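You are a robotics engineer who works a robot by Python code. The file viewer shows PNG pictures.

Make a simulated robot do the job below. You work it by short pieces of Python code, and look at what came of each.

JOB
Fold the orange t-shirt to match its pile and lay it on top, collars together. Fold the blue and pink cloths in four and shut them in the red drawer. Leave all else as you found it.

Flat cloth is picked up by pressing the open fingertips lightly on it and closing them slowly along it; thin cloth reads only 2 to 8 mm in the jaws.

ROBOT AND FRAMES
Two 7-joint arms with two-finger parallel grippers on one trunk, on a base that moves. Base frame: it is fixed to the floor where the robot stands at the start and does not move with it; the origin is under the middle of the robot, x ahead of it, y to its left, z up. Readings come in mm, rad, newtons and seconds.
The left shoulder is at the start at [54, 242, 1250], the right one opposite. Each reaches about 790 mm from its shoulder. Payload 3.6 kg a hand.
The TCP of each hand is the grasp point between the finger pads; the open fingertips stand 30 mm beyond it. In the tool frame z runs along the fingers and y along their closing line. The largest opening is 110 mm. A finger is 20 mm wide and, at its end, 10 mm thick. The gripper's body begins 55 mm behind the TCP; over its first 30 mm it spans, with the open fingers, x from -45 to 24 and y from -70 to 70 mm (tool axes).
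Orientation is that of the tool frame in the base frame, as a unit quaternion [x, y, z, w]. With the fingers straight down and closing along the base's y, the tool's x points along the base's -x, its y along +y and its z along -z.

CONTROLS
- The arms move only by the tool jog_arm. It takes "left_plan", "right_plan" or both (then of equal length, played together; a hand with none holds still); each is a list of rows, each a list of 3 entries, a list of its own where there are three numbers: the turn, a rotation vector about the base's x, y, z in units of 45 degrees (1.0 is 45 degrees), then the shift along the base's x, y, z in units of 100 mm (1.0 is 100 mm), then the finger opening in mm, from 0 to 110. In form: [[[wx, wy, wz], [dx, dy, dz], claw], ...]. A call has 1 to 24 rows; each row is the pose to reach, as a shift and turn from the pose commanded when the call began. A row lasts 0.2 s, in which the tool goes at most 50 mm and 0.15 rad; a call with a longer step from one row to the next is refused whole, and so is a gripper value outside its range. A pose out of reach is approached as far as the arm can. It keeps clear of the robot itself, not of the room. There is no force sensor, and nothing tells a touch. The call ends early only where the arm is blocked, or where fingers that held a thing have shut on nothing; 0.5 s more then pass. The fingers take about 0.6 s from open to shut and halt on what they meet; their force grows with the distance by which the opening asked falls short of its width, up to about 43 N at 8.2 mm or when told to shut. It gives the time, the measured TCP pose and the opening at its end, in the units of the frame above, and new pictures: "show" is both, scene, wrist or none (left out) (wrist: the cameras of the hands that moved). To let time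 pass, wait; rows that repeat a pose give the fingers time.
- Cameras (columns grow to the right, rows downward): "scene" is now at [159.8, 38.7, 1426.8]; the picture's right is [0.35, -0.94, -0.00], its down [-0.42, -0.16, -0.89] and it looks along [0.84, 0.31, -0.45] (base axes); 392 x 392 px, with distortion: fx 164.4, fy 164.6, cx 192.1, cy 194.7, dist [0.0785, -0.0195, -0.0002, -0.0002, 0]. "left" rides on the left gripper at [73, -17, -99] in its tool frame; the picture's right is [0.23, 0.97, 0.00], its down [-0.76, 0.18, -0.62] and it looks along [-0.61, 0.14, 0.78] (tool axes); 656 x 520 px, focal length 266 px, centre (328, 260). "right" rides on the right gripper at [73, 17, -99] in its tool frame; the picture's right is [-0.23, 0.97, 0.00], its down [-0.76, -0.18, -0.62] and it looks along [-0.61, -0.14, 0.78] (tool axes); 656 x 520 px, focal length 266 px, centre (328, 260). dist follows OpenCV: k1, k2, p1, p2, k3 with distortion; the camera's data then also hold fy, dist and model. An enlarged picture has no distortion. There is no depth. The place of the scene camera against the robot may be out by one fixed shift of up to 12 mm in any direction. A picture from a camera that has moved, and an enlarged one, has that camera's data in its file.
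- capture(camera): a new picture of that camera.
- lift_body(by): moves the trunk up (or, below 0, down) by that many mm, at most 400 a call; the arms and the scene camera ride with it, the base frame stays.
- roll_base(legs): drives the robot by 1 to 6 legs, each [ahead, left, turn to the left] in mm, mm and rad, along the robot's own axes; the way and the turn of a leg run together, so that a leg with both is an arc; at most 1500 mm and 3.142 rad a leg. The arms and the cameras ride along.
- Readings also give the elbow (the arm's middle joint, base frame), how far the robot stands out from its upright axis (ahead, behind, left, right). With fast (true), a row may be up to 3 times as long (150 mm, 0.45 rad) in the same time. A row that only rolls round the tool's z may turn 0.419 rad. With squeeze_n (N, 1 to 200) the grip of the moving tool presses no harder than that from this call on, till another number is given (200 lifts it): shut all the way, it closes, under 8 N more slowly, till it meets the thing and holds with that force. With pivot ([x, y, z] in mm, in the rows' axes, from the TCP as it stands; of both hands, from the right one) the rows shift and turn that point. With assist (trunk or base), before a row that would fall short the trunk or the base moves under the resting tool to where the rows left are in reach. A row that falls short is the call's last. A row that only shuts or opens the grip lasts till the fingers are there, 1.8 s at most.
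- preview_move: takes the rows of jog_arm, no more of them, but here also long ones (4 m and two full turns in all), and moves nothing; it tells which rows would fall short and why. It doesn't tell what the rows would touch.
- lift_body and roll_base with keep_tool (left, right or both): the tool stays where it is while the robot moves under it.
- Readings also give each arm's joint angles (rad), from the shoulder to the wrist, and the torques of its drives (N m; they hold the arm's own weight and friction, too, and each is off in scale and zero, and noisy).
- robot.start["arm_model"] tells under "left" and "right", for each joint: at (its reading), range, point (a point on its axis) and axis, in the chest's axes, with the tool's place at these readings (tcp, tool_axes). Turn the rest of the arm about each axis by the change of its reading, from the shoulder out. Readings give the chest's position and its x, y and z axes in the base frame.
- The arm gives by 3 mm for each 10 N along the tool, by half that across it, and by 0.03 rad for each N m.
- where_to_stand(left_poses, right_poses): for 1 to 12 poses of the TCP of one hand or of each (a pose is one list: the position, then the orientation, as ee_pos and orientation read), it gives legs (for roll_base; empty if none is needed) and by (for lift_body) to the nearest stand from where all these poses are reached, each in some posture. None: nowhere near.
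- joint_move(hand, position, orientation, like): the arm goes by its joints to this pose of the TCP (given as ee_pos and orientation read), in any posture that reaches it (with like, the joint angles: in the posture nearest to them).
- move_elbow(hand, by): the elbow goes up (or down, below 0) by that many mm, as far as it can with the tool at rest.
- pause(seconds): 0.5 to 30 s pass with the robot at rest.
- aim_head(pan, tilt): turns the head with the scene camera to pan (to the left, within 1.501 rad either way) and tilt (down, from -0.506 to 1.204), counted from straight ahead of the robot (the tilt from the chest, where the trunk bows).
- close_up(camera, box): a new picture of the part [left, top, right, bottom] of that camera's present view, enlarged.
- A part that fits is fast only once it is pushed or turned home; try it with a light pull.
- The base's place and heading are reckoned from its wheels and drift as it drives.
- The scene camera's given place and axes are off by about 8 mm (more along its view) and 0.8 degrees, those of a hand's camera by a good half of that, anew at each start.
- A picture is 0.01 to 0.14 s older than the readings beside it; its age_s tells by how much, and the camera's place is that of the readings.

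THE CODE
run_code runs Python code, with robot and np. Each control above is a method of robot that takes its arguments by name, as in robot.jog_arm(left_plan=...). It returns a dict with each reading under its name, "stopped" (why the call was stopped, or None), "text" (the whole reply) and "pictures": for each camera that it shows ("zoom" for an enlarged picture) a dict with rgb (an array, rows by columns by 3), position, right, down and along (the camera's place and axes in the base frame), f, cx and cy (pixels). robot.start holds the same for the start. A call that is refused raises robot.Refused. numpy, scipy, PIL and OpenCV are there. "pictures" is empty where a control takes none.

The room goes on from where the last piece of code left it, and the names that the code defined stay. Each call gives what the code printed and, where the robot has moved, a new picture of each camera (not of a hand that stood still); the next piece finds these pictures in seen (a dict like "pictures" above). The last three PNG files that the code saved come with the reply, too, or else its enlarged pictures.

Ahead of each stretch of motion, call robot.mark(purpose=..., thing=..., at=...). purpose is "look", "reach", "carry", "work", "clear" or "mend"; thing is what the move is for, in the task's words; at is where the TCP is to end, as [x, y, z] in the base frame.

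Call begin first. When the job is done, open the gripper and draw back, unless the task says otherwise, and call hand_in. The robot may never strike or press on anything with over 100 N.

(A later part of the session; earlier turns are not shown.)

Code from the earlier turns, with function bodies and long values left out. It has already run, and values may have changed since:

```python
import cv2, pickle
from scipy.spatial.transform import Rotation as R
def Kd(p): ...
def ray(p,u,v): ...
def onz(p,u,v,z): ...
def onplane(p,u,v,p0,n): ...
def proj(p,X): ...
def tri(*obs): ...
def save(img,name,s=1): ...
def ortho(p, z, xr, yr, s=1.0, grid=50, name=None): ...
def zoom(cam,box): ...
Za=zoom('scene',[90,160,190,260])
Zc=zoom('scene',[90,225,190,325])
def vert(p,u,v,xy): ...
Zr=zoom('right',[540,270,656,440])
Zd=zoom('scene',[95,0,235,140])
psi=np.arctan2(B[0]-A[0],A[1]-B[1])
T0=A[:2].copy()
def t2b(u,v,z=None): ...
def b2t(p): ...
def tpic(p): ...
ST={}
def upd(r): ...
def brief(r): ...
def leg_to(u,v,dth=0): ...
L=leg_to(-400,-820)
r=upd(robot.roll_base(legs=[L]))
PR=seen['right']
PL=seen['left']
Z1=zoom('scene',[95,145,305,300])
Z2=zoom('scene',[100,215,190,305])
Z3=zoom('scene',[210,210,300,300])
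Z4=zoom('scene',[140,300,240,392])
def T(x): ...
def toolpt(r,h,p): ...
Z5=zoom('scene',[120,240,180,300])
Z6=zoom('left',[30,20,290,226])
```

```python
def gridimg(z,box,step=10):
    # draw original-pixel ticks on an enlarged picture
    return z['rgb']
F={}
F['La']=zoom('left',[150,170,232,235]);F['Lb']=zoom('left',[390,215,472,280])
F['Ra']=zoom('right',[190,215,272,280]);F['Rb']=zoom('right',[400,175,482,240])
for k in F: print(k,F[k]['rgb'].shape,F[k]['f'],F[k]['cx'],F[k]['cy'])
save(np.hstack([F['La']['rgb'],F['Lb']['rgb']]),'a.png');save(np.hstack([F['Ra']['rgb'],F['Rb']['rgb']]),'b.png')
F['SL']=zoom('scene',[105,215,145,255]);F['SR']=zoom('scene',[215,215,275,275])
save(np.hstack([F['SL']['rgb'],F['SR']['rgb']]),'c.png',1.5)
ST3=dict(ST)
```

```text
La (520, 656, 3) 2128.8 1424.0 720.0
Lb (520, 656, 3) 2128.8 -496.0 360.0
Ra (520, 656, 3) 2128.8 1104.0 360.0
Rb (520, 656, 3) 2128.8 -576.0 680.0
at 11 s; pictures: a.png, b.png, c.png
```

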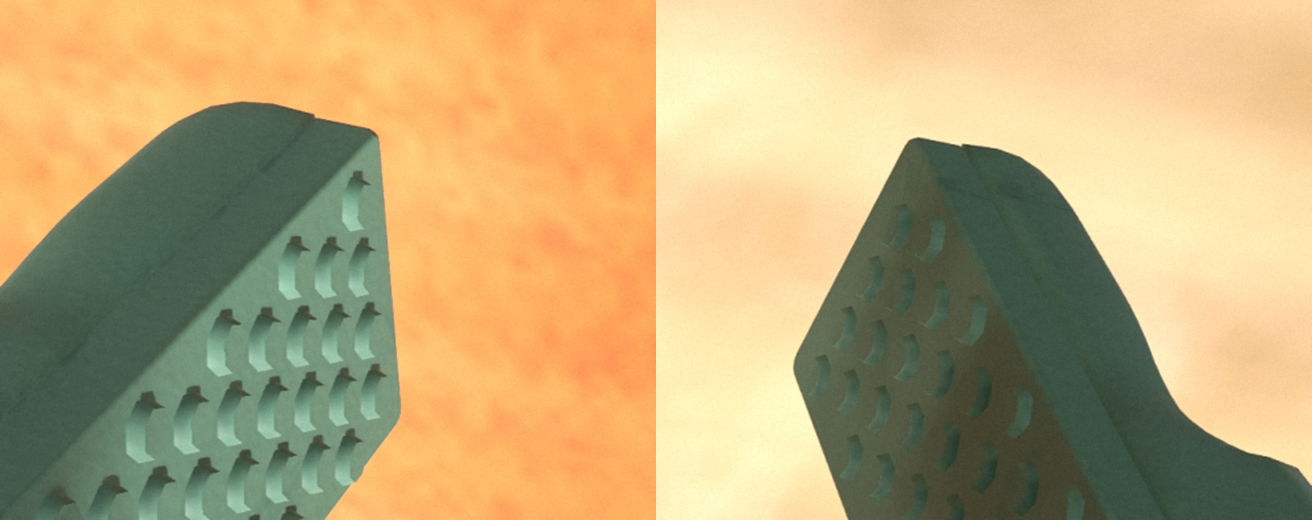

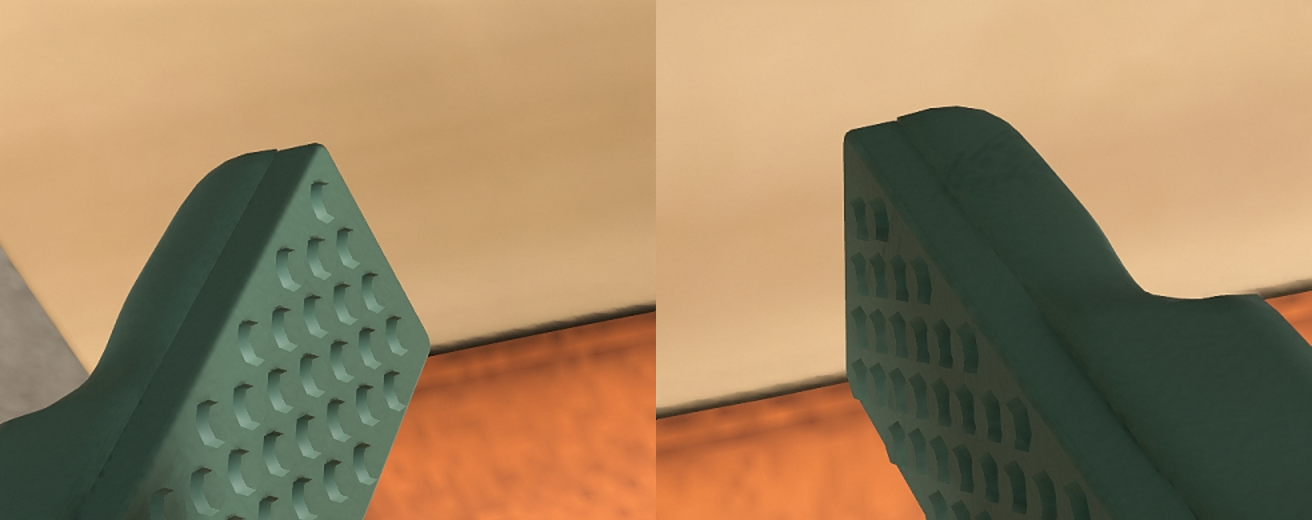

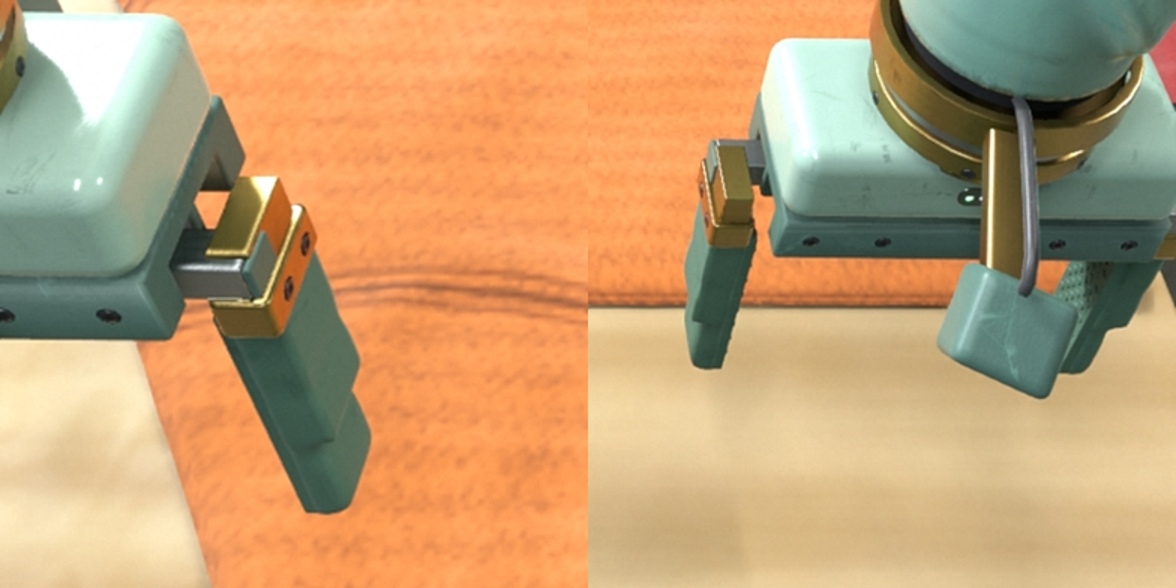

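```python
from scipy.optimize import least_squares
def corr(p,c):
    M=np.stack([p['right'],p['down'],p['along']],1).astype(float)
    U,_,Vt=np.linalg.svd(M);M=U@Vt
    q=dict(p);q['position']=np.array(p['position'])+M@c[3:6]
    M2=M@R.from_rotvec(c[:3]).as_matrix()
    q['right'],q['down'],q['along']=M2.T
    return q
PR0=robot.start['pictures']['right'];PL0=robot.start['pictures']['left']
PR3,PL3=PR,PL
known=[] # cam,pic,u,v,X,sigma(px)
for k,h,u,v,p in [('La','left',378,130,[10,-55,30]),('La','left',401,414,[-10,-55,30]),('Lb','left',256,137,[10,55,30]),('Lb','left',136,366,[-10,55,30]),
                  ('Ra','right',324,142,[10,-55,30]),('Ra','right',432,348,[-10,-55,30]),('Rb','right',188,132,[10,55,30]),('Rb','right',191,385,[-10,55,30])]:
    known.append((h,F[k],u,v,toolpt(ST3,h,p),6))
known.append(('scene',F['SL'],305/1.5,512/1.5,toolpt(ST3,'left',[10,-55,30]),8))
known.append(('scene',F['SR'],134/1.5,368/1.5,toolpt(ST3,'right',[10,55,30]),5))
bolts={'left':[(22,358),(162,374),(440,404),(533,414)],'right':[(145,367),(213,357),(406,329),(497,316)]}
feats={'tip':[('left',Z6,814/1.5,87/1.5,6),('scene',Z5,129/2,525/2,4)],
 'cuff':[('left',Z6,108/1.5,441/1.5,6),('scene',Z5,679/2,217/2,4)],
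 'pit':[('left',Z6,283/1.5,659/1.5,6),('scene',Z5,628/2,86/2,4),('right',PR3,641,178,2)],
 'corner':[('right',PR3,135,163,2),('scene',Z3,(1099-588)/1.5,442/1.5,3)],
 'blue':[('right',Zr,941/1.5,391/1.5,5),('scene',Za,197/2,580/2,2)],
 'dr':[('right',Zr,655/1.5,113/1.5,5),('scene',Zc,241/2,218/2,2)],
 'lab':[('right',Zr,667/1.5,199/1.5,5),('scene',Zc,262/2,173/2,2)],
 'foot':[('right',PR0,457,171,2),('left',PL0,302,191,2),('scene',Zc,367/2,702/2,2)],
 'foot2':[('right',PR3,290,87,2),('scene',Z4,560/1.5,212/1.5,3)]}
ci={'scene':0,'left':6,'right':12}
def BA():
    names=list(feats)
    x0=np.concatenate([np.zeros(18),[24,30,55,-62]]+[tri(*[(o[1],o[2],o[3]) for o in feats[n]])[0] for n in names])
    def res(x):
        o=[]
        o+=list(x[0:3]/0.01)+list(x[3:6]/[7,7,12])
        for i in(6,12):o+=list(x[i:i+3]/0.007)+list(x[i+3:i+6]/[5,5,10])
        for h,p,u,v,X,s in known:o+=list((proj(corr(p,x[ci[h]:ci[h]+6]),X)[0]-[u,v])/s)
        bx,a,b,bz=x[18:22];o.append((bx-24)/3)
        for h,P in(('left',PL3),('right',PR3)):
            for (u,v),y in zip(bolts[h],(-b,-a,a,b)):
                o+=list((proj(corr(P,x[ci[h]:ci[h]+6]),toolpt(ST3,h,[bx,y,bz]))[0]-[u,v])/2)
        for j,n in enumerate(names):
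            X=x[22+3*j:25+3*j]
            for h,p,u,v,s in feats[n]:o+=list((proj(corr(p,x[ci[h]:ci[h]+6]),X)[0]-[u,v])/s)
            if n.startswith('foot'):o.append(X[2]/3)
        return np.array(o)
    s=least_squares(res,x0,loss='soft_l1',x_scale='jac')
    print('cost',s.cost,len(s.fun));
    for h in ci:print(h,np.degrees(s.x[ci[h]:ci[h]+3]).round(2),s.x[ci[h]+3:ci[h]+6].round(1))
    print(s.x[18:22].round(1))
    for j,n in enumerate(names):print(n,b2t(s.x[22+3*j:25+3*j]).round(1))
    return {h:s.x[ci[h]:ci[h]+6] for h in ci},s
CAL,sol=BA();print(sol.fun.round(1))
```

```text
cost 9.216752163728085 97
scene [ 0.22 -0.44 -0.68] [ 0.3 10.3 -3.4]
left [ 0.02 -0.2   0.09] [ 7.8 -4.2 14.1]
right [0.38 0.03 0.18] [ 0.8 -2.6 -7. ]
[ 22.4  25.6  46.4 -62.1]
tip [ -17.2 -599.7  802.1]
cuff [  71.  -733.3  802.5]
pit [ 114.3 -712.8  802.1]
corner [    6.8 -1142.    797.1]
blue [  4.  -53.4 806.4]
dr [ -6.1 -56.9 687. ]
lab [ -9.  -77.4 724.2]
foot [ 17.4 -34.4   0. ]
foot2 [ 3.3300e+01 -1.1002e+03 -1.0000e-01]
[ 0.4 -0.8 -1.2  0.   1.5 -0.3  0.1 -0.5  0.2  1.6 -0.8  1.4  0.9  0.1
  0.4  0.2 -0.5 -0.7 -0.1 -1.8 -0.   0.8  0.3 -0.7 -0.8  0.8 -0.1 -0.5
  1.   0.2 -0.2 -0.1 -0.1  0.7  0.2  0.7 -0.  -0.2 -0.5  0.2 -0.1  0.2
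 -0.3  0.1  0.2 -0.1  0.4 -0.2 -0.2 -0.2 -0.1 -0.1  0.1  0.3  0.1 -0.
  0.  -0.   0.  -0.1  0.2 -0.   0.2 -0.1  0.5 -0.1 -0.1 -0.1 -0.5  0.1
 -0.1  0.1 -0.2 -0.   0.1 -0.   0.1 -0.1  0.2 -0.1  0.2  0.  -0.   0.
 -0.  -0.3 -0.8  0.1 -0.1 -0.1 -0.3  0.  -0.1 -0.3 -0.  -0.2 -0. ]
at 11 s; pictures: none, as the robot has not moved
```

```python
def C(p,cam): return corr(p,CAL[cam])
def TP(p,cam): return tpic(C(p,cam))
def tz(cam,box): return TP(zoom(cam,box),cam)
ortho(TP(Z1,'scene'),802,(-100,850),(-1250,-200),s=0.9,grid=100,name='c.png');
robot.mark(purpose='reach',thing='orange t-shirt',at=t2b(43,-550,930).tolist())
r=upd(robot.lift_body(by=-150,keep_tool='both'));brief(r)
r=upd(robot.aim_head(pan=0,tilt=0.85))
print(r['pictures']['scene']['position'],b2t(r['pictures']['scene']['position']))
Z7=tz('scene',[110,228,274,392]);save(Z7['rgb'],'a.png',2)
```

```text
t 14.3 stopped None
left tcp(t) [  44.7 -539.6  930.5] w 109.9 elbow(t) [-128. -308. 1101.] q [1.801, 1.089, -1.491, 2.129, 2.278, -2.007, 1.71]
right tcp(t) [  46.7 -982.5  928.3] w 109.9 elbow(t) [  -54. -1254.  1138.] q [1.986, 0.787, -1.714, 2.114, -2.033, 1.798, -2.396]
base(t) [-396.  -817.1] 0.011 chest(t) [-313. -814. 1103.] pitch 0.235 [-215.0, 548.0] [500.0, 310.0, 570.0, 510.0]
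[ 848.  -544.7 1235.2] [-186.20924998 -812.757409   1235.2       ]
at 15 s; pictures: scene, c.png, a.png
```

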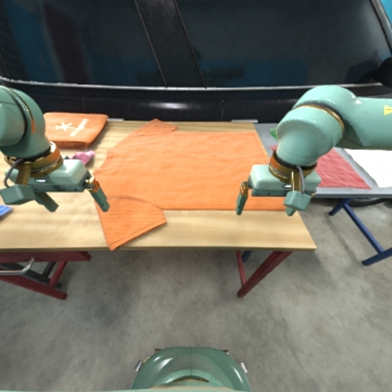

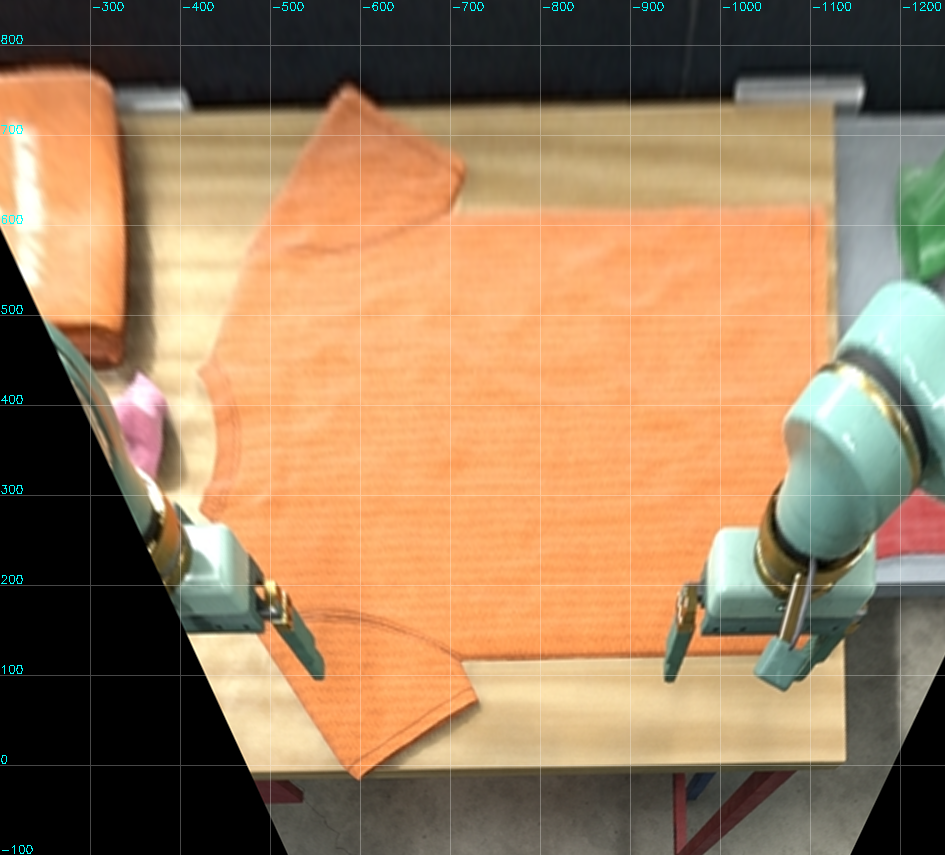

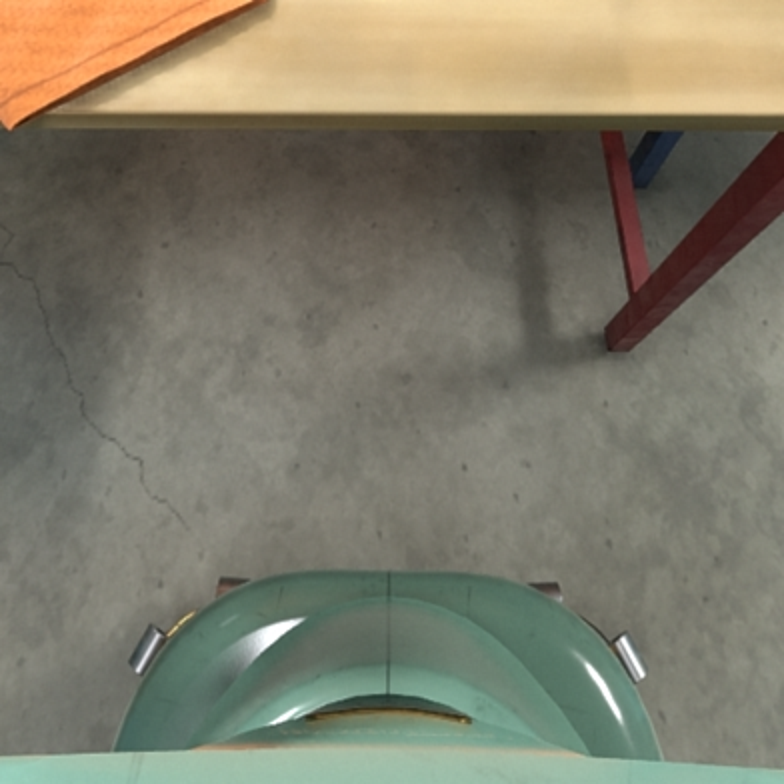

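```python
Z4t=TP(Z4,'scene');B0=np.array([-396,-817,0])
for a,b in [((300,478),(389,572)),((100,497),(219,578)),((497,502),(559,583)),((20,557),(150,626)),((197,553),(310,717)),((405,555),(470,719))]:
    X,e=tri((Z4t,a[0]/1.5,a[1]/1.5),(Z7,b[0]/2,b[1]/2));print((X-B0).round(),e)
for z in (100,200,300,500,700,800,900,1000,1100,1150):
    print(z,[(onz(Z7,u/2,v/2,z)-B0)[:2].round() for u,v in((389,572),(128,667),(389,695),(310,717),(389,745))])
print([(onz(Z4t,197/1.5,553/1.5,z)-B0).round() for z in (600,800,1000)])
```

```text
[200.   5. 268.] [0.1, 0.1]
[192. 179. 129.] [0.1, 0.1]
[ 195. -163.  163.] [1.0, 1.0]
[156. 236. 155.] [0.5, 0.5]
[153.  43. 740.] [6.2, 6.2]
[155. -36. 741.] [5.6, 5.6]
100 [array([200.,   5.]), array([124., 264.]), array([110.,   3.]), array([93., 79.]), array([77.,  2.])]
200 [array([200.,   5.]), array([131., 241.]), array([118.,   3.]), array([103.,  72.]), array([87.,  2.])]
300 [array([200.,   5.]), array([137., 218.]), array([126.,   3.]), array([112.,  66.]), array([98.,  2.])]
500 [array([200.,   5.]), array([151., 172.]), array([142.,   3.]), array([131.,  52.]), array([120.,   3.])]
700 [array([200.,   4.]), array([164., 126.]), array([158.,   3.]), array([150.,  39.]), array([142.,   3.])]
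800 [array([200.,   4.]), array([171., 103.]), array([166.,   3.]), array([159.,  33.]), array([153.,   3.])]
900 [array([200.,   4.]), array([178.,  80.]), array([174.,   4.]), array([169.,  26.]), array([164.,   3.])]
1000 [array([200.,   4.]), array([184.,  57.]), array([181.,   4.]), array([178.,  19.]), array([175.,   4.])]
1100 [array([200.,   4.]), array([191.,  34.]), array([189.,   4.]), array([188.,  13.]), array([186.,   4.])]
1150 [array([200.,   4.]), array([194.,  23.]), array([193.,   4.]), array([192.,   9.]), array([191.,   4.])]
[array([155.,  59., 600.]), array([153.,  45., 800.]), array([ 150.,   31., 1000.])]
at 15 s; pictures: none, as the robot has not moved
```

```python
Z8=tz('scene',[36,92,116,172]);save(Z8['rgb'],'a.png',2)
Zat=TP(Za,'scene');Zdt=TP(Zd,'scene')
i1=ortho(Zat,835,(400,800),(-420,40),s=1.3,grid=50)
i2=ortho(Z8,835,(400,800),(-420,40),s=1.3,grid=50)
save(np.hstack([i1,i2]),'b.png')
i1=ortho(Zat,800,(-60,800),(-460,60),s=1,grid=50,name='c.png')
```

```text
at 15 s; pictures: a.png, b.png, c.png
```

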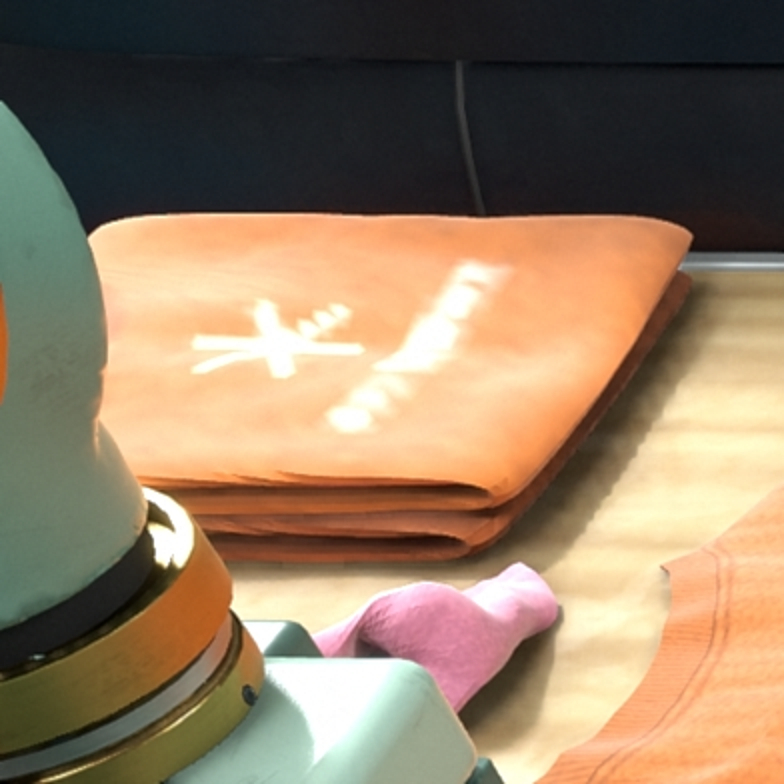

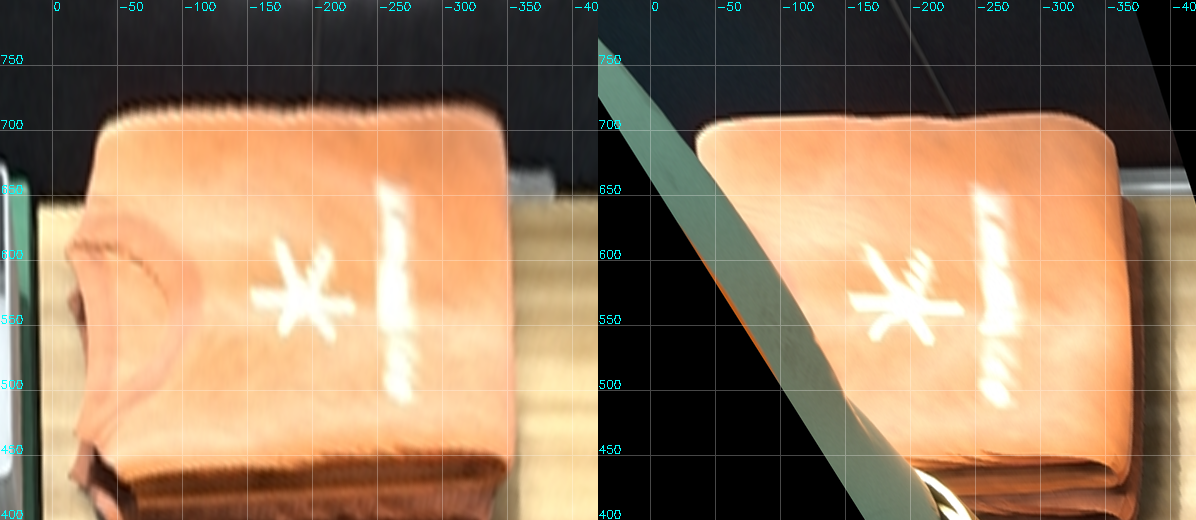

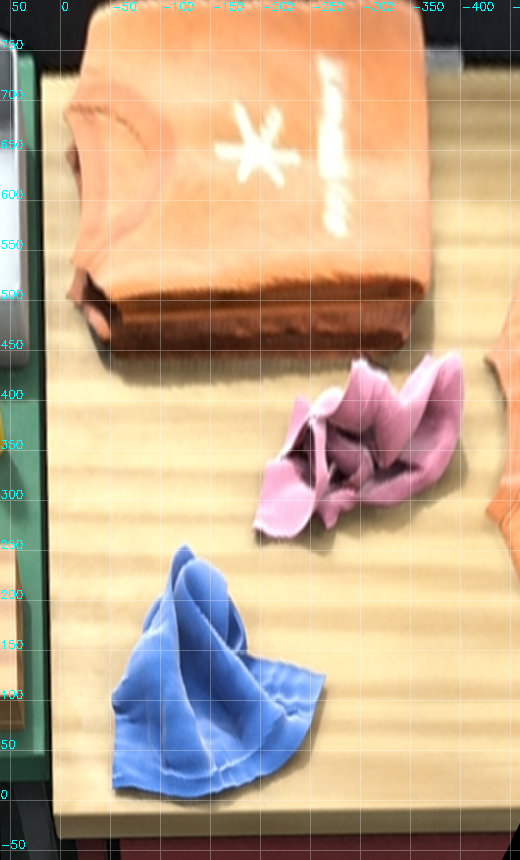

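```python
from scipy.spatial.transform import Slerp
# refit table frame from the present stand
Zs=zoom('scene',[60,100,330,270]);Zs_c=C(Zs,'scene')
Z3c=C(Z3,'scene');Z2c=C(Z2,'scene')
pr=onz(Z3c,(1099-588)/1.5,442/1.5,799);pl=onz(Z2c,20/1.5,403/1.5,799)
print(b2t(pr),b2t(pl))
old=(psi,T0.copy())
psi=float(np.arctan2(pr[0]-pl[0],pl[1]-pr[1]));print(psi,old[0],ST['robot x, y, heading'])
T0=pr[:2]+1150*np.array([-np.sin(psi),np.cos(psi)])
ZT=799.
RD=R.from_matrix(np.diag([-1.,1,-1]))
def ori(yaw=0,tilt=0,roll=0):
    # table frame; tilt>0: fingers point ahead (after yaw); roll about u
    return R.from_euler('z',yaw,degrees=True)*R.from_euler('x',roll,degrees=True)*R.from_euler('y',-tilt,degrees=True)*RD
def Rt(): return R.from_euler('z',psi)
CMD={}
def meas(h):
    Rm=Rt().inv()*R.from_quat(ST[h+'_orientation'])
    return b2t(ST[h+'_ee_pos'])+Rm.apply([0,0,30]),Rm,ST[h+'_width']
def sync(hs=('left','right')):
    for h in hs:
        p,Rm,w=meas(h);CMD[h]=(p,Rm,CMD[h][2] if h in CMD else 110)
sync()
def W(u,v,z,o,w): return (np.array([u,v,z],float),o,w)   # fingertip point
def tcp(wp): return wp[0]-wp[1].apply([0,0,30])
def rows_of(h,wps,c=None):
    c=c or CMD[h];out=[]
    for wp in wps:
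        d=Rt().apply(tcp(wp)-tcp(c));rv=Rt().apply((wp[1]*c[1].inv()).as_rotvec())
        out.append([(rv/(np.pi/4)).tolist(),(d/100).tolist(),float(np.clip(wp[2],0,110))])
    return out
def lerp(a,b,t):
    return (a[0]+(b[0]-a[0])*t,R.from_rotvec((b[1]*a[1].inv()).as_rotvec()*t)*a[1],a[2]+(b[2]-a[2])*t)
def dense(P,step=40,ang=0.13,start=None):
    # P: dict hand -> list of waypoints (equal length)
    hs=list(P);out={h:[] for h in hs};prev={h:(start or CMD)[h] for h in hs}
    for i in range(len(P[hs[0]])):
        n=1
        for h in hs:
            a,b=prev[h],P[h][i]
            n=max(n,int(np.ceil((np.linalg.norm(tcp(b)-tcp(a)))/step-1e-6)),int(np.ceil((b[1]*a[1].inv()).magnitude()/ang-1e-6)))
        for h in hs:
            out[h]+=[lerp(prev[h],P[h][i],(k+1)/n) for k in range(n)];prev[h]=P[h][i]
    return out
def smooth(D,it=1):
    for _ in range(it):
        for h in D:
            p=[CMD[h][0]]+[w[0] for w in D[h]]
            D[h]=[((p[i]+2*p[i+1]+p[i+2])/4 if i+2<len(p) else p[i+1],w[1],w[2]) for i,w in enumerate(D[h])]
    return D
def prev(P,shift=(0,0,0)):
    kw={h+'_plan':rows_of(h,[(w[0]+np.array(shift),w[1],w[2]) for w in P[h]]) for h in P}
    try: t=robot.preview_move(**kw)['text']
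    except robot.Refused as e: t='REFUSED '+str(e)
    print(t);return t
def play(D,show=None,quiet=False,**kw):
    n=len(next(iter(D.values())));nc=int(np.ceil(n/24));m=int(np.ceil(n/nc))
    for i in range(0,n,m):
        a={h+'_plan':rows_of(h,D[h][i:i+m]) for h in D}
        if show and i+m>=n:a['show']=show
        r=upd(robot.jog_arm(**a,**kw))
        for h in D:CMD[h]=D[h][i:i+m][-1]
        bad=r.get('stopped') or [k for k in r if 'short' in k]
        if bad:
            print('!!',r['text'][:900]);sync(tuple(D));break
    if not quiet:rep(tuple(D))
    r['bad']=bad
    return r
def rep(hs=('left','right')):
    for h in hs:
        p,Rm,w=meas(h)
        print(h,'tip',p.round(1),'err',(p-CMD[h][0]).round(1),'rot',np.degrees((Rm*CMD[h][1].inv()).as_rotvec()).round(1),'w',w,'tq',ST[h+'_joint torques'],'elb',b2t(ST[h+'_elbow']).round())
def go(L=None,Rr=None,step=40,sm=0,ang=0.13,**kw):
    P={}
    if L is not None:P['left']=L
    if Rr is not None:P['right']=Rr
    D=dense(P,step,ang)
    if sm:D=smooth(D,sm)
    return play(D,**kw)
def mark(purpose,thing,wp):
    p=tcp(wp);robot.mark(purpose=purpose,thing=thing,at=[float(x) for x in t2b(*p)])
def base_t():
    x,y,th=ST['robot x, y, heading'];return b2t([x,y]).round(1),round(th-psi,3)
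print(base_t());rep()
ortho(TP(Z1,'scene'),802,(-50,800),(-1200,-350),s=1.1,grid=50,name='c.png');
```

```text
[    5.62650209 -1140.50530091   799.        ] [  -5.79112477 -503.28350511  799.        ]
0.29022116781535306 0.2723052627075708 [647.1, -605.3, 0.283]
(array([-395.8, -819.4]), -0.007)
left tip [  49.6 -549.8  900.3] err [0. 0. 0.] rot [0. 0. 0.] w 109.9 tq [13.22, -0.36, 7.13, -1.68, -0.12, 0.05, -0.05] elb [-118. -316. 1101.]
right tip [  43.8 -992.5  898.1] err [0. 0. 0.] rot [0. 0. 0.] w 109.9 tq [12.72, -1.1, 7.06, -0.98, -0.03, 0.01, 0.04] elb [  -61. -1262.  1138.]
at 15 s; pictures: c.png
```

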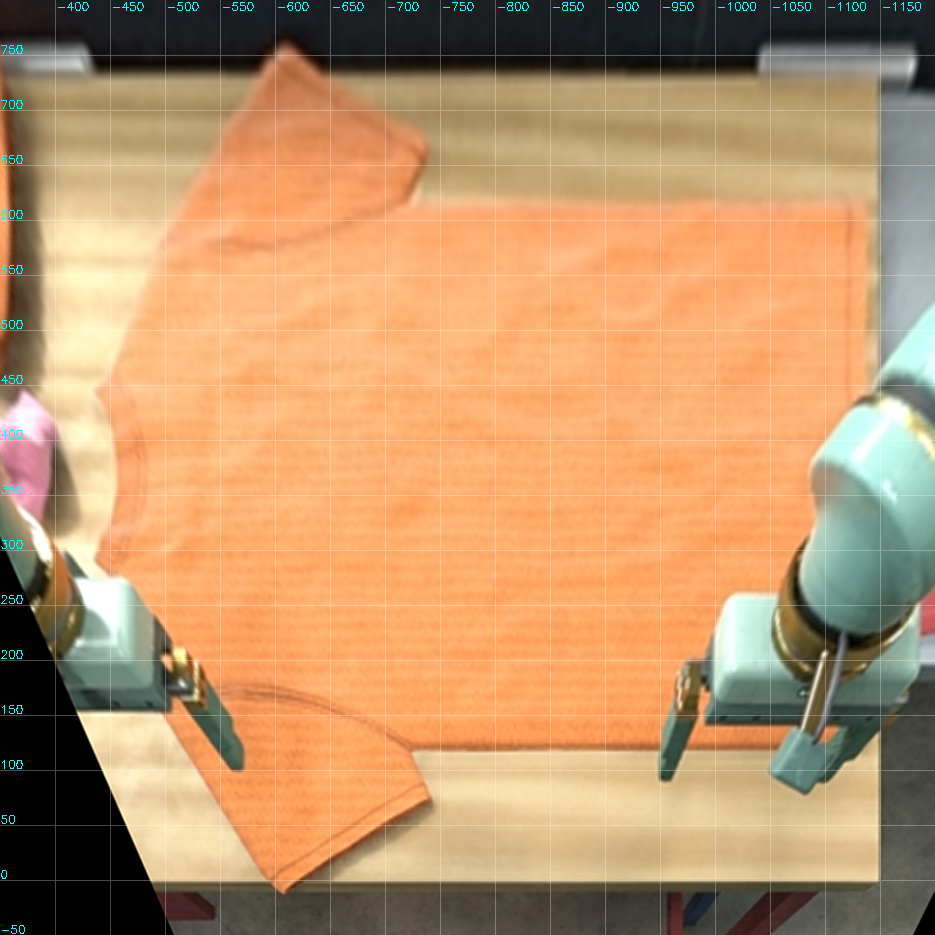

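```python
def arc(p0,p1,h,o0,o1,n,w=0,pw=0.8):
    out=[]
    for k in range(1,n+1):
        a=np.pi*k/n;t=(1-np.cos(a))/2
        t=0.5*t+0.5*k/n
        p=np.array(p0,float)*(1-t)+np.array(p1,float)*t;p[2]+=h*max(np.sin(a),0)**pw
        out.append((p,lerp((p,o0,0),(p,o1,0),k/n)[1],w))
    return out
for d in (260,290,320):
  for t1 in (0,15):
    sh=(d-396,0,0)
    P={'left':[W(44,-650,ZT,ori(0,0),40)]+arc([44,-650,ZT],[415,-650,ZT+12],130,ori(0,0),ori(0,t1),14),
       'right':[W(138,-1098,ZT,ori(0,0),40)]+arc([138,-1098,ZT],[320,-1098,ZT+12],65,ori(0,0),ori(0,-20),14)}
    print(d,t1,end=': ');prev(P,sh)
```

```text
260 0: left hand would fall short: row 1, 2 (row 1: joint 4 at its end (1 is at the shoulder); short by 41.0 mm and 0.0 rad; another posture of the arm reaches the last pose; with assist the robot looks for a place from which the rows are in reach)
right hand would fall short: row 11, 12, 13, 14, 15 (row 11: joint 7 at its end (1 is at the shoulder); short by 16.0 mm and 0.017 rad; another posture of the arm reaches the last pose; with assist the robot looks for a place from which the rows are in reach)
260 15: left hand would fall short: row 1, 2, 3 (row 1: joint 4 at its end (1 is at the shoulder); short by 41.0 mm and 0.0 rad; another posture of the arm reaches the last pose; with assist the robot looks for a place from which the rows are in reach)
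right hand would fall short: row 11, 12, 13, 14, 15 (row 11: joint 7 at its end (1 is at the shoulder); short by 16.0 mm and 0.017 rad; another posture of the arm reaches the last pose; with assist the robot looks for a place from which the rows are in reach)
290 0: left hand would fall short: row 15 (row 15: the arm is stretched; short by 7.0 mm and 0.0 rad; the last pose is in reach with the trunk moved by -100.0 mm; with assist the robot looks for a place from which the rows are in reach)
right hand would fall short: row 9, 10, 11, 12, 13, 14, 15 (row 9: joint 7 at its end (1 is at the shoulder); short by 3.0 mm and 0.0 rad; another posture of the arm reaches the last pose; with assist the robot looks for a place from which the rows are in reach)
290 15: right hand would fall short: row 9, 10, 11, 12, 13, 14, 15 (row 9: joint 7 at its end (1 is at the shoulder); short by 3.0 mm and 0.0 rad; another posture of the arm reaches the last pose; with assist the robot looks for a place from which the rows are in reach)
320 0: left hand would fall short: row 14, 15 (row 14: the arm is stretched; short by 23.0 mm and 0.0 rad; the last pose is in reach with the trunk moved by -200.0 mm; with assist the robot looks for a place from which the rows are in reach)
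right hand would fall short: row 8, 9, 10, 11, 12, 13, 14, 15 (row 8: joint 7 at its end (1 is at the shoulder); short by 6.0 mm and 0.017 rad; the last pose is in reach with the trunk moved by -150.0 mm; with assist the robot looks for a place from which the rows are in reach)
320 15: right hand would fall short: row 8, 9, 10, 11, 12, 13, 14, 15 (row 8: joint 7 at its end (1 is at the shoulder); short by 6.0 mm and 0.017 rad; the last pose is in reach with the trunk moved by -150.0 mm; with assist the robot looks for a place from which the rows are in reach)
at 15 s; pictures: scene
```

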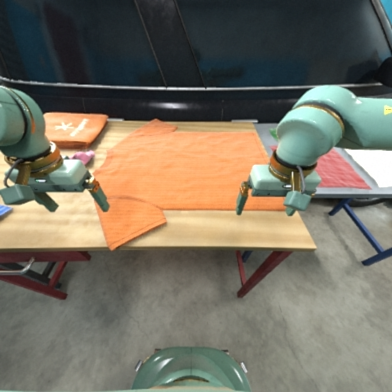

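```python
AM=robot.start['arm_model']
def fk(h,q):
    m=AM[h];Rm=np.eye(3);t=np.zeros(3);pts=[];axs=[]
    for i in range(7):
        a=np.array(m['axis'][i]);a/=np.linalg.norm(a);p=np.array(m['point'][i])
        pts.append(Rm@p+t);axs.append(Rm@a)
        Ri=R.from_rotvec(a*(q[i]-m['at'][i])).as_matrix()
        t=Rm@(p-Ri@p)+t;Rm=Rm@Ri
    return Rm@np.array(m['tcp'])+t,Rm@np.array(m['tool_axes']).T,np.array(pts),np.array(axs)
def chest(bu,bv,bth,cz):
    pit=0.096+0.139*(1252-cz)/149
    Rz=R.from_euler('z',bth)
    return np.array([bu,bv,0])+Rz.apply([357*np.sin(pit),0,cz]),(Rz*R.from_euler('y',pit)).as_matrix()
def ik(h,wp,q0,stand,it=60,wn=0.05):
    cp,cR=chest(*stand);pt=cR.T@(tcp(wp)-cp);Rg=cR.T@wp[1].as_matrix()
    q=np.array(q0,float);lo,hi=np.array(AM[h]['range']).T;lo=lo+.03;hi=hi-.03
    for _ in range(it):
        p,Rm,pts,axs=fk(h,q)
        e=np.concatenate([(pt-p)/300,R.from_matrix(Rg@Rm.T).as_rotvec()])
        J=np.vstack([np.cross(axs,p-pts).T/300,axs.T])
        free=np.ones(7,bool)
        for k in range(2):
            Jf=J*free;dq=Jf.T@np.linalg.solve(Jf@Jf.T+2e-3*np.eye(6),e)
            free=~(((q<=lo)&(dq<0))|((q>=hi)&(dq>0)))&free
        dq*=min(1,0.3/max(abs(dq).max(),1e-9));q=np.clip(q+dq,lo,hi)
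        if np.linalg.norm(e)<1e-3:break
    p,Rm,pts,axs=fk(h,q)
    return q,np.linalg.norm(pt-p),R.from_matrix(Rg@Rm.T).magnitude(),cR@pts[3]+cp
def cur_stand():
    (bu,bv),th=base_t();return (bu,bv,th,ST['chest position'][2])
for h in('left','right'):
    print(h,ik(h,CMD[h],ST[h+'_joint angles'],cur_stand()),ST[h+'_joint angles'])
alt={}
for h in('left','right'):
    q=np.array(ST[h+'_joint angles']);sols=[]
    for a in np.linspace(-2.5,2.5,6):
        for b in np.linspace(-2.5,2.5,4):
            q0=q.copy();q0[4]=a;q0[5]=-q[5];q0[6]=b
            s=ik(h,CMD[h],q0,cur_stand())
            if s[1]<2 and s[0][5]*q[5]<0:sols.append((np.linalg.norm(s[0][:4]-q[:4]),s[0]))
    alt[h]=min(sols,key=lambda x:x[0])[1];print(h,'alt',alt[h].round(2))
```

```text
left (array([ 1.79879158,  1.08843843, -1.48984148,  2.12130135,  2.27762715,
       -2.00921614,  1.70056578]), np.float64(7.685595003398714e-05), 1.9585730837431062e-07, array([-119.93785697, -316.78332003, 1100.29062527])) [1.799, 1.089, -1.491, 2.129, 2.276, -2.007, 1.709]
right (array([ 1.98375056,  0.78455743, -1.71332605,  2.11442899, -2.0328139 ,
        1.79627815, -2.38876817]), np.float64(4.100476603667953e-05), 1.3418941069680317e-07, array([  -58.86742383, -1263.49867933,  1137.75518515])) [1.986, 0.787, -1.714, 2.114, -2.033, 1.796, -2.396]
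left alt [ 1.78  1.09 -1.47  2.12 -2.21  2.02 -2.78]
right alt [ 1.99  0.78 -1.72  2.11  2.23 -1.79  1.87]
at 15 s; pictures: none, as the robot has not moved
```

```python
def track(h,wps,q0,stand,start=None,pr=True):
    q=np.array(q0,float);a=start or CMD[h];out=[]
    for wp in wps:
        for t in np.linspace(0.1,1,10):
            q,e,er,el=ik(h,lerp(a,wp,t),q,stand,it=25)
        a=wp;out.append((q,e,er,el))
        if pr:print('  ',wp[0].round(),q.round(2),'err',round(e),round(er,2),'elb',el.round())
    return out
st=(-290,-850,0,1103)
for nm,q0 in(('cur',ST['right_joint angles']),('alt',alt['right'])):
    print('right',nm)
    s=(CMD['right'][0]+[106,-30,0],)+CMD['right'][1:]
    track('right',[W(138,-1098,ZT,ori(),0),W(328,-1098,ZT+10,ori(0,-20),0),W(400,-1098,ZT,ori(0,0),0),W(400,-1098,ZT,ori(0,30),0),W(200,-1098,ZT,ori(0,40),0),W(60,-1098,ZT,ori(0,0),0),W(60,-850,ZT+200,ori(0,0),0),W(60,-700,ZT,ori(0,0),0),W(300,-950,ZT,ori(0,0),0),W(560,-1000,1100,ori(0,85),0),W(400,-1000,870,ori(0,50),0)],q0,st,s)
for nm,q0 in(('cur',ST['left_joint angles']),('alt',alt['left'])):
    print('left',nm)
    s=(CMD['left'][0]+[106,-30,0],)+CMD['left'][1:]
    track('left',[W(44,-650,ZT,ori(),0),W(400,-650,ZT+10,ori(0,10),0),W(500,-650,ZT,ori(0,35),0),W(100,-650,ZT,ori(0,20),0),W(260,-1000,ZT,ori(0,0),0),W(260,-500,ZT,ori(0,0),0),W(560,-700,1100,ori(0,85),0),W(400,-700,870,ori(0,50),0)],q0,st,s)
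```

```text
right cur
   [  138. -1098.   799.] [ 1.81  1.02 -1.86  2.16 -2.2   1.59 -2.45] err 0 0.0 elb [    0. -1342.  1091.]
   [  328. -1098.   809.] [ 1.95  0.49 -2.13  1.09 -1.64  1.65 -2.97] err 30 0.26 elb [   98. -1218.  1125.]
   [  400. -1098.   799.] [ 1.9   0.41 -2.13  0.94 -1.64  1.36 -2.97] err 19 0.13 elb [  108. -1193.  1112.]
   [  400. -1098.   799.] [ 2.    0.57 -2.27  1.44 -2.05  0.8  -2.25] err 0 0.0 elb [   84. -1243.  1133.]
   [  200. -1098.   799.] [ 2.25  0.86 -2.54  2.32 -2.83  1.12 -1.61] err 20 0.1 elb [   17. -1318.  1171.]
   [   60. -1098.   799.] [ 2.34  0.92 -2.54  2.45 -2.1   1.17 -2.03] err 0 0.0 elb [   -2. -1330.  1180.]
   [  60. -850.  999.] [ 2.49  0.21 -1.79  2.03 -1.4   1.5  -1.93] err 0 0.0 elb [   56. -1130.  1291.]
   [  60. -700.  799.] [ 2.05 -0.37 -2.02  1.55 -1.63  1.24 -1.69] err 0 0.0 elb [  88. -954. 1155.]
   [ 300. -950.  799.] [ 2.01  0.22 -2.22  1.29 -1.52  1.27 -2.59] err 0 0.0 elb [  119. -1137.  1146.]
   [  560. -1000.  1100.] [ 2.31  0.13 -2.54  1.14 -2.83  0.7  -1.16] err 6 0.05 elb [   96. -1115.  1229.]
   [  400. -1000.   870.] [ 2.26  0.28 -2.54  1.71 -2.65  0.84 -1.3 ] err 0 0.0 elb [   96. -1161.  1210.]
right alt
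   [  138. -1098.   799.] [ 1.73  1.03 -1.76  2.16  1.89 -1.65  1.65] err 0 0.0 elb [   -3. -1344.  1079.]
   [  328. -1098.   809.] [ 1.7   0.23 -1.72  0.47  2.52 -2.16  0.99] err 0 0.0 elb [  120. -1136.  1062.]
   [  400. -1098.   799.] [ 1.71  0.27 -1.74  0.55  2.2  -1.67  0.78] err 0 0.0 elb [  119. -1147.  1066.]
   [  400. -1098.   799.] [ 1.77  0.68 -1.88  1.44  1.42 -1.06  1.27] err 0 0.0 elb [   72. -1265.  1081.]
   [  200. -1098.   799.] [ 1.68  1.1  -1.98  2.38  0.81 -1.42  2.02] err 0 0.0 elb [  -24. -1357.  1067.]
   [   60. -1098.   799.] [ 1.9   1.12 -2.02  2.45  1.77 -1.56  1.81] err 0 0.0 elb [  -28. -1361.  1101.]
   [  60. -850.  999.] [ 2.37  0.23 -1.67  2.03  2.58 -1.64  2.21] err 0 0.0 elb [   76. -1136.  1261.]
   [  60. -700.  799.] [ 1.92 -0.32 -1.92  1.55  2.1  -1.41  2.23] err 0 0.0 elb [  99. -968. 1122.]
   [ 300. -950.  799.] [ 1.83  0.31 -1.88  1.29  2.13 -1.53  1.41] err 0 0.0 elb [  118. -1161.  1097.]
   [  560. -1000.  1100.] [ 1.96  0.36 -1.8   1.14  0.46 -0.87  1.84] err 0 0.0 elb [  111. -1175.  1139.]
   [  400. -1000.   870.] [ 1.85  0.57 -1.91  1.71  0.96 -1.23  1.89] err 0 0.0 elb [   90. -1236.  1101.]
left cur
   [  44. -650.  799.] [ 1.54  0.98 -1.64  2.48  1.83 -1.83  2.09] err 1 0.0 elb [   2. -365. 1045.]
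   [ 400. -650.  809.] [ 1.59  0.39 -1.38  0.99  1.76 -1.68  1.1 ] err 0 0.0 elb [ 105. -516. 1039.]
   [ 500. -650.  799.] [ 1.53  0.3  -1.4   0.8   1.27 -1.08  0.91] err 0 0.0 elb [ 108. -542. 1021.]
   [ 100. -650.  799.] [ 1.49  0.97 -1.66  2.48  1.42 -1.81  2.13] err 12 0.02 elb [   2. -368. 1034.]
   [  260. -1000.   799.] [ 1.63 -0.37 -1.57  0.69  1.96 -1.76  1.61] err 12 0.02 elb [  88. -749. 1049.]
   [ 260. -500.  799.] [ 1.55  0.98 -1.46  1.56  1.98 -1.77  1.13] err 0 0.0 elb [   5. -366. 1052.]
   [ 560. -700. 1100.] [ 1.69  0.35 -1.28  1.14  0.35 -0.93  1.47] err 0 0.0 elb [ 113. -527. 1073.]
   [ 400. -700.  870.] [ 1.41  0.58 -1.32  1.71  0.89 -1.48  1.61] err 0 0.0 elb [  70. -460. 1000.]
left alt
   [  44. -650.  799.] [ 1.49  0.98 -1.58  2.48 -2.49  1.87 -2.23] err 1 0.0 elb [-1.000e+00 -3.650e+02  1.036e+03]
   [ 400. -650.  809.] [ 1.71  0.4  -1.64  0.99 -2.13  1.53 -2.97] err 0 0.0 elb [ 109. -515. 1067.]
   [ 500. -650.  799.] [ 1.59  0.31 -1.55  0.8  -2.33  1.02 -2.76] err 0 0.0 elb [ 111. -541. 1033.]
   [ 100. -650.  799.] [ 1.56  0.96 -1.73  2.48 -2.83  1.77 -2.1 ] err 12 0.02 elb [   6. -368. 1044.]
   [  260. -1000.   799.] [ 1.63 -0.37 -1.57  0.69 -2.27  1.76 -2.61] err 12 0.02 elb [  88. -749. 1049.]
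   [ 260. -500.  799.] [ 1.93  0.94 -2.01  1.56 -1.91  1.46 -2.97] err 0 0.0 elb [  17. -372. 1112.]
   [ 560. -700. 1100.] [ 2.38  0.01 -2.54  1.12 -2.83  0.61 -0.87] err 95 0.23 elb [  88. -620. 1247.]
   [ 400. -700.  870.] [ 2.26  0.28 -2.54  1.71 -2.66  0.84 -1.3 ] err 0 0.0 elb [  96. -539. 1210.]
at 15 s; pictures: none, as the robot has not moved
```

```python
def pose_b(wp):
    return [float(x) for x in t2b(*tcp(wp))],[float(x) for x in (Rt()*wp[1]).as_quat()]
TS='orange t-shirt'
wp=W(138,-1098,910,ori(),110)
q=track('right',[wp],alt['right'],cur_stand())[0][0]
mark('reach',TS,W(138,-1098,ZT,ori(),40))
p,o=pose_b(wp)
r=upd(robot.joint_move(hand='right',position=p,orientation=o,like=[float(x) for x in q]));brief(r)
r=upd(robot.roll_base(legs=[leg_to(-298,-850)],keep_tool='both'));brief(r)
sync()
r=go([W(44,-650,ZT+40,ori(),42)],[W(138,-1098,ZT+40,ori(),42)],step=30,show='both')
```

```text
[  138. -1098.   910.] [ 1.95  0.89 -1.67  1.72  2.28 -1.91  1.43] err 0 0.0 elb [  -80. -1288.  1127.]
t 20.5 stopped None
left tcp(t) [  48.9 -550.3  929.8] w 109.9 elbow(t) [-118. -314. 1099.] q [1.806, 1.091, -1.489, 2.133, 2.283, -2.011, 1.714]
right tcp(t) [  137.7 -1098.2   939.4] w 109.9 elbow(t) [  -83. -1287.  1126.] q [1.955, 0.895, -1.67, 1.721, 2.278, -1.909, 1.429]
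base(t) [-395.8 -819.4] -0.007 chest(t) [-312. -818. 1102.] pitch 0.237 [-215.0, 548.0] [590.0, 310.0, 570.0, 540.0]
t 23.4 stopped None
left tcp(t) [  48.4 -550.7  930. ] w 109.9 elbow(t) [-107. -306. 1101.] q [1.813, 1.379, -1.477, 2.48, 2.313, -1.997, 1.758]
right tcp(t) [  138.8 -1098.2   939.8] w 109.9 elbow(t) [  -15. -1343.  1133.] q [2.025, 1.028, -1.712, 2.152, 2.292, -1.883, 1.709]
base(t) [-301.5 -851.4] 0.002 chest(t) [-215. -849. 1102.] pitch 0.237 [-215.0, 548.0] [490.0, 320.0, 610.0, 560.0]
left tip [  43.6 -649.9  839.5] err [-0.4  0.1  0.5] rot [-0.1 -0.2 -0.1] w 41.9 tq [11.23, 0.56, 6.21, -0.44, -0.2, 0.17, -0.1] elb [   0. -363. 1070.]
right tip [  137.1 -1098.1   839.2] err [-0.9 -0.1  0.2] rot [-0.1 -0.2 -0.1] w 41.9 tq [11.34, -0.32, 7.27, -0.45, 0.03, 0.05, 0.02] elb [  -12. -1343.  1098.]
at 25 s; pictures: scene, right, left
```

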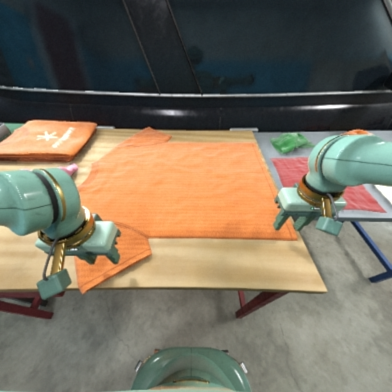

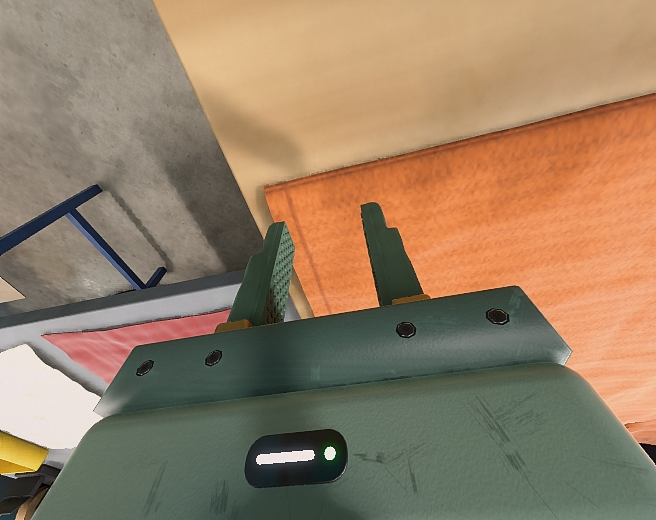

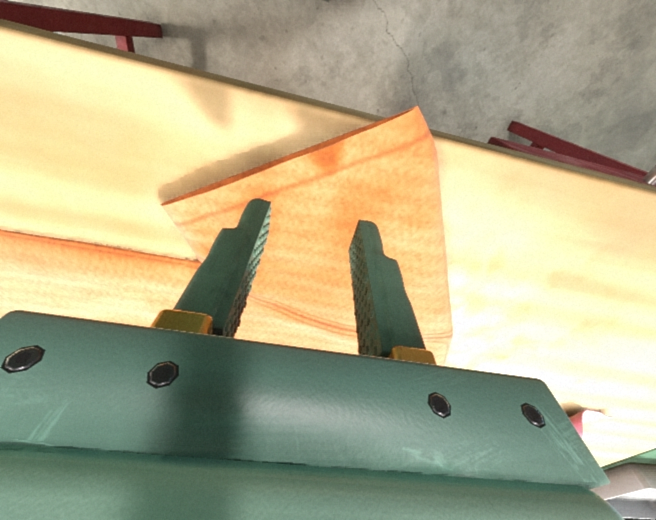

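```python
def foot(img,xr,yr,s,wp,col=(0,0,255)):
    p,o,w=wp
    for sg in(-1,1):
        q=[p+o.apply([x,sg*(w/2+y),0]) for x,y in((-10,0),(10,0),(10,10),(-10,10))]
        cv2.polylines(img,[np.array([[(yr[1]-a[1])*s,(xr[1]-a[0])*s] for a in q]).round().astype(np.int32)],True,col,1)
    return img
def near(cam,wp,z=802,half=100,s=2.5,pic=None):
    p=wp[0];xr=(p[0]-half,p[0]+half);yr=(p[1]-half,p[1]+half)
    return foot(ortho(TP(pic or seen[cam],cam),z,xr,yr,s=s,grid=25),xr,yr,s,wp)
save(np.hstack([near('left',CMD['left']),near('right',CMD['right'])]),'a.png')
PL4,PR4=TP(seen['left'],'left'),TP(seen['right'],'right')
print(tri((PL4,418,106),(TP(PL3,'left'),245,44)),tri((PL4,161,205),(TP(PL3,'left'),60,133)))
print(onz(PR4,265,186,802),onz(PL4,418,106,802),onz(PL4,161,205,802))
```

```text
(array([ -13.63448111, -609.03527737,  801.02265634]), [1.1, 1.1]) (array([  70.06448605, -742.30521141,  803.26602961]), [1.2, 1.2])
[  118.0757988  -1135.66176743   802.        ] [ -14.77918233 -609.28810058  802.        ] [  72.10466068 -743.9860075   802.        ]
at 25 s; pictures: a.png
```

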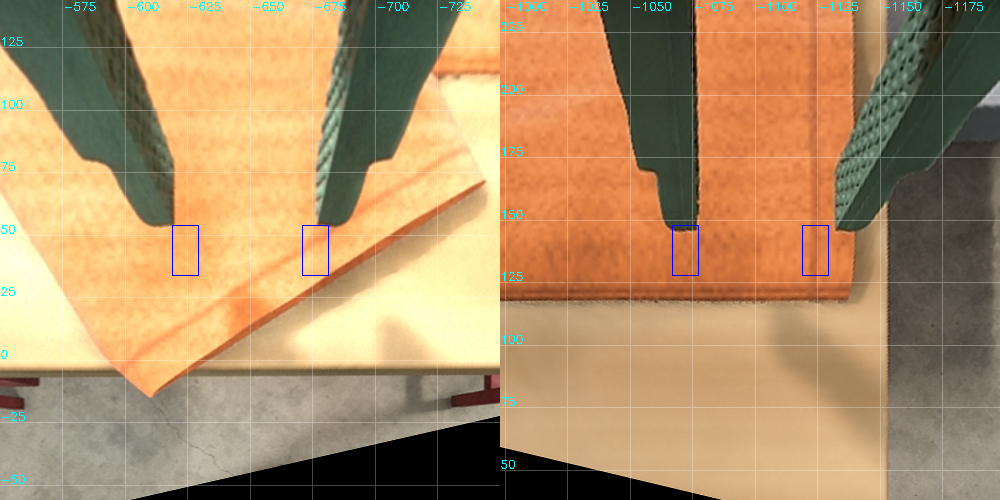

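```python
gL=(44,-650);gR=(136,-1098)
def col(g,zs,o,w): return [W(g[0],g[1],z,o,w) for z in zs]
zs=[820,808,802,798]
r=play({'left':col(gL,zs,ori(),42),'right':col(gR,zs,ori(),42)},show='wrist')
```

```text
left tip [  43.7 -650.6  801.4] err [-0.3 -0.6  3.4] rot [-0.2 -0.3 -0.2] w 41.9 tq [9.04, 1.34, 3.49, -0.54, 0.0, 0.17, -0.13] elb [  -4. -365. 1045.]
right tip [  135.8 -1097.8   802.8] err [-0.2  0.2  4.8] rot [-0.2 -0.6 -0.1] w 42.1 tq [6.76, -1.0, 3.34, -0.55, -0.06, 0.37, -0.03] elb [  -10. -1341.  1079.]
at 26 s; pictures: scene, right, left
```

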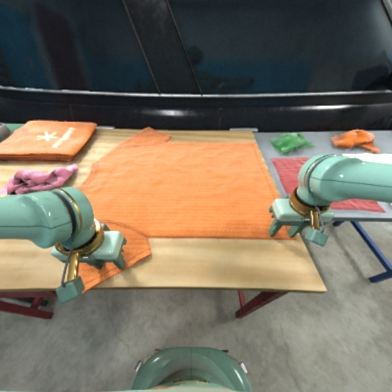

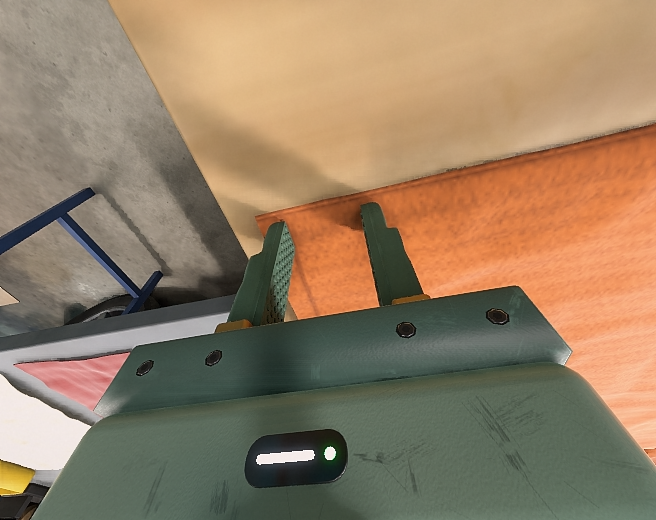

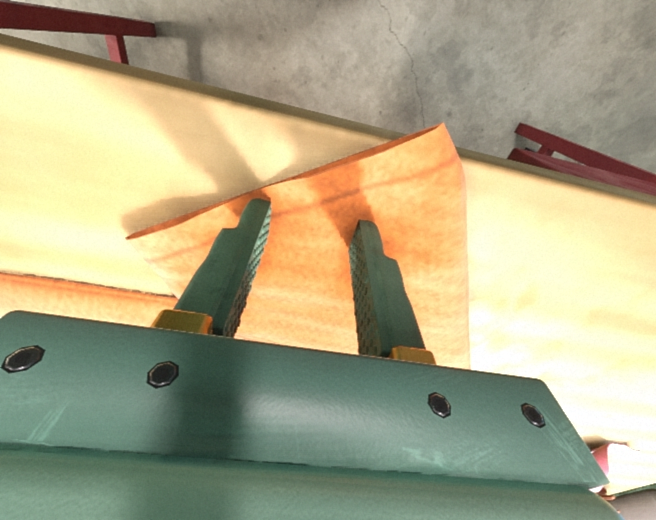

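```python
def close_rows(wp,dw=5):
    ws=list(np.arange(wp[2]-dw,11,-dw))+[0,0]
    return [(wp[0],wp[1],float(w)) for w in ws]
mark('work',TS,W(400,-650,ZT+12,ori(0,12),0))
r=play({'left':close_rows(W(*gL,799,ori(),42)),'right':close_rows(W(*gR,800.5,ori(),42))},show='wrist')
save(np.hstack([zoom('left',[220,130,420,288])['rgb'],zoom('right',[230,130,430,288])['rgb']]),'a.png')
```

```text
left tip [  43.8 -650.6  801.4] err [-0.2 -0.6  2.4] rot [-0.4 -0.3  0.1] w 4.1 tq [9.33, 1.65, 3.93, 0.38, 0.18, -0.28, -0.07] elb [  -4. -364. 1045.]
right tip [  135.8 -1097.6   803. ] err [-0.2  0.4  2.5] rot [ 0.2 -0.5 -0.2] w 3.5 tq [8.33, 0.81, 4.86, 0.1, 0.13, -0.23, -0.01] elb [  -12. -1343.  1079.]
at 33 s; pictures: scene, right, left, a.png
```

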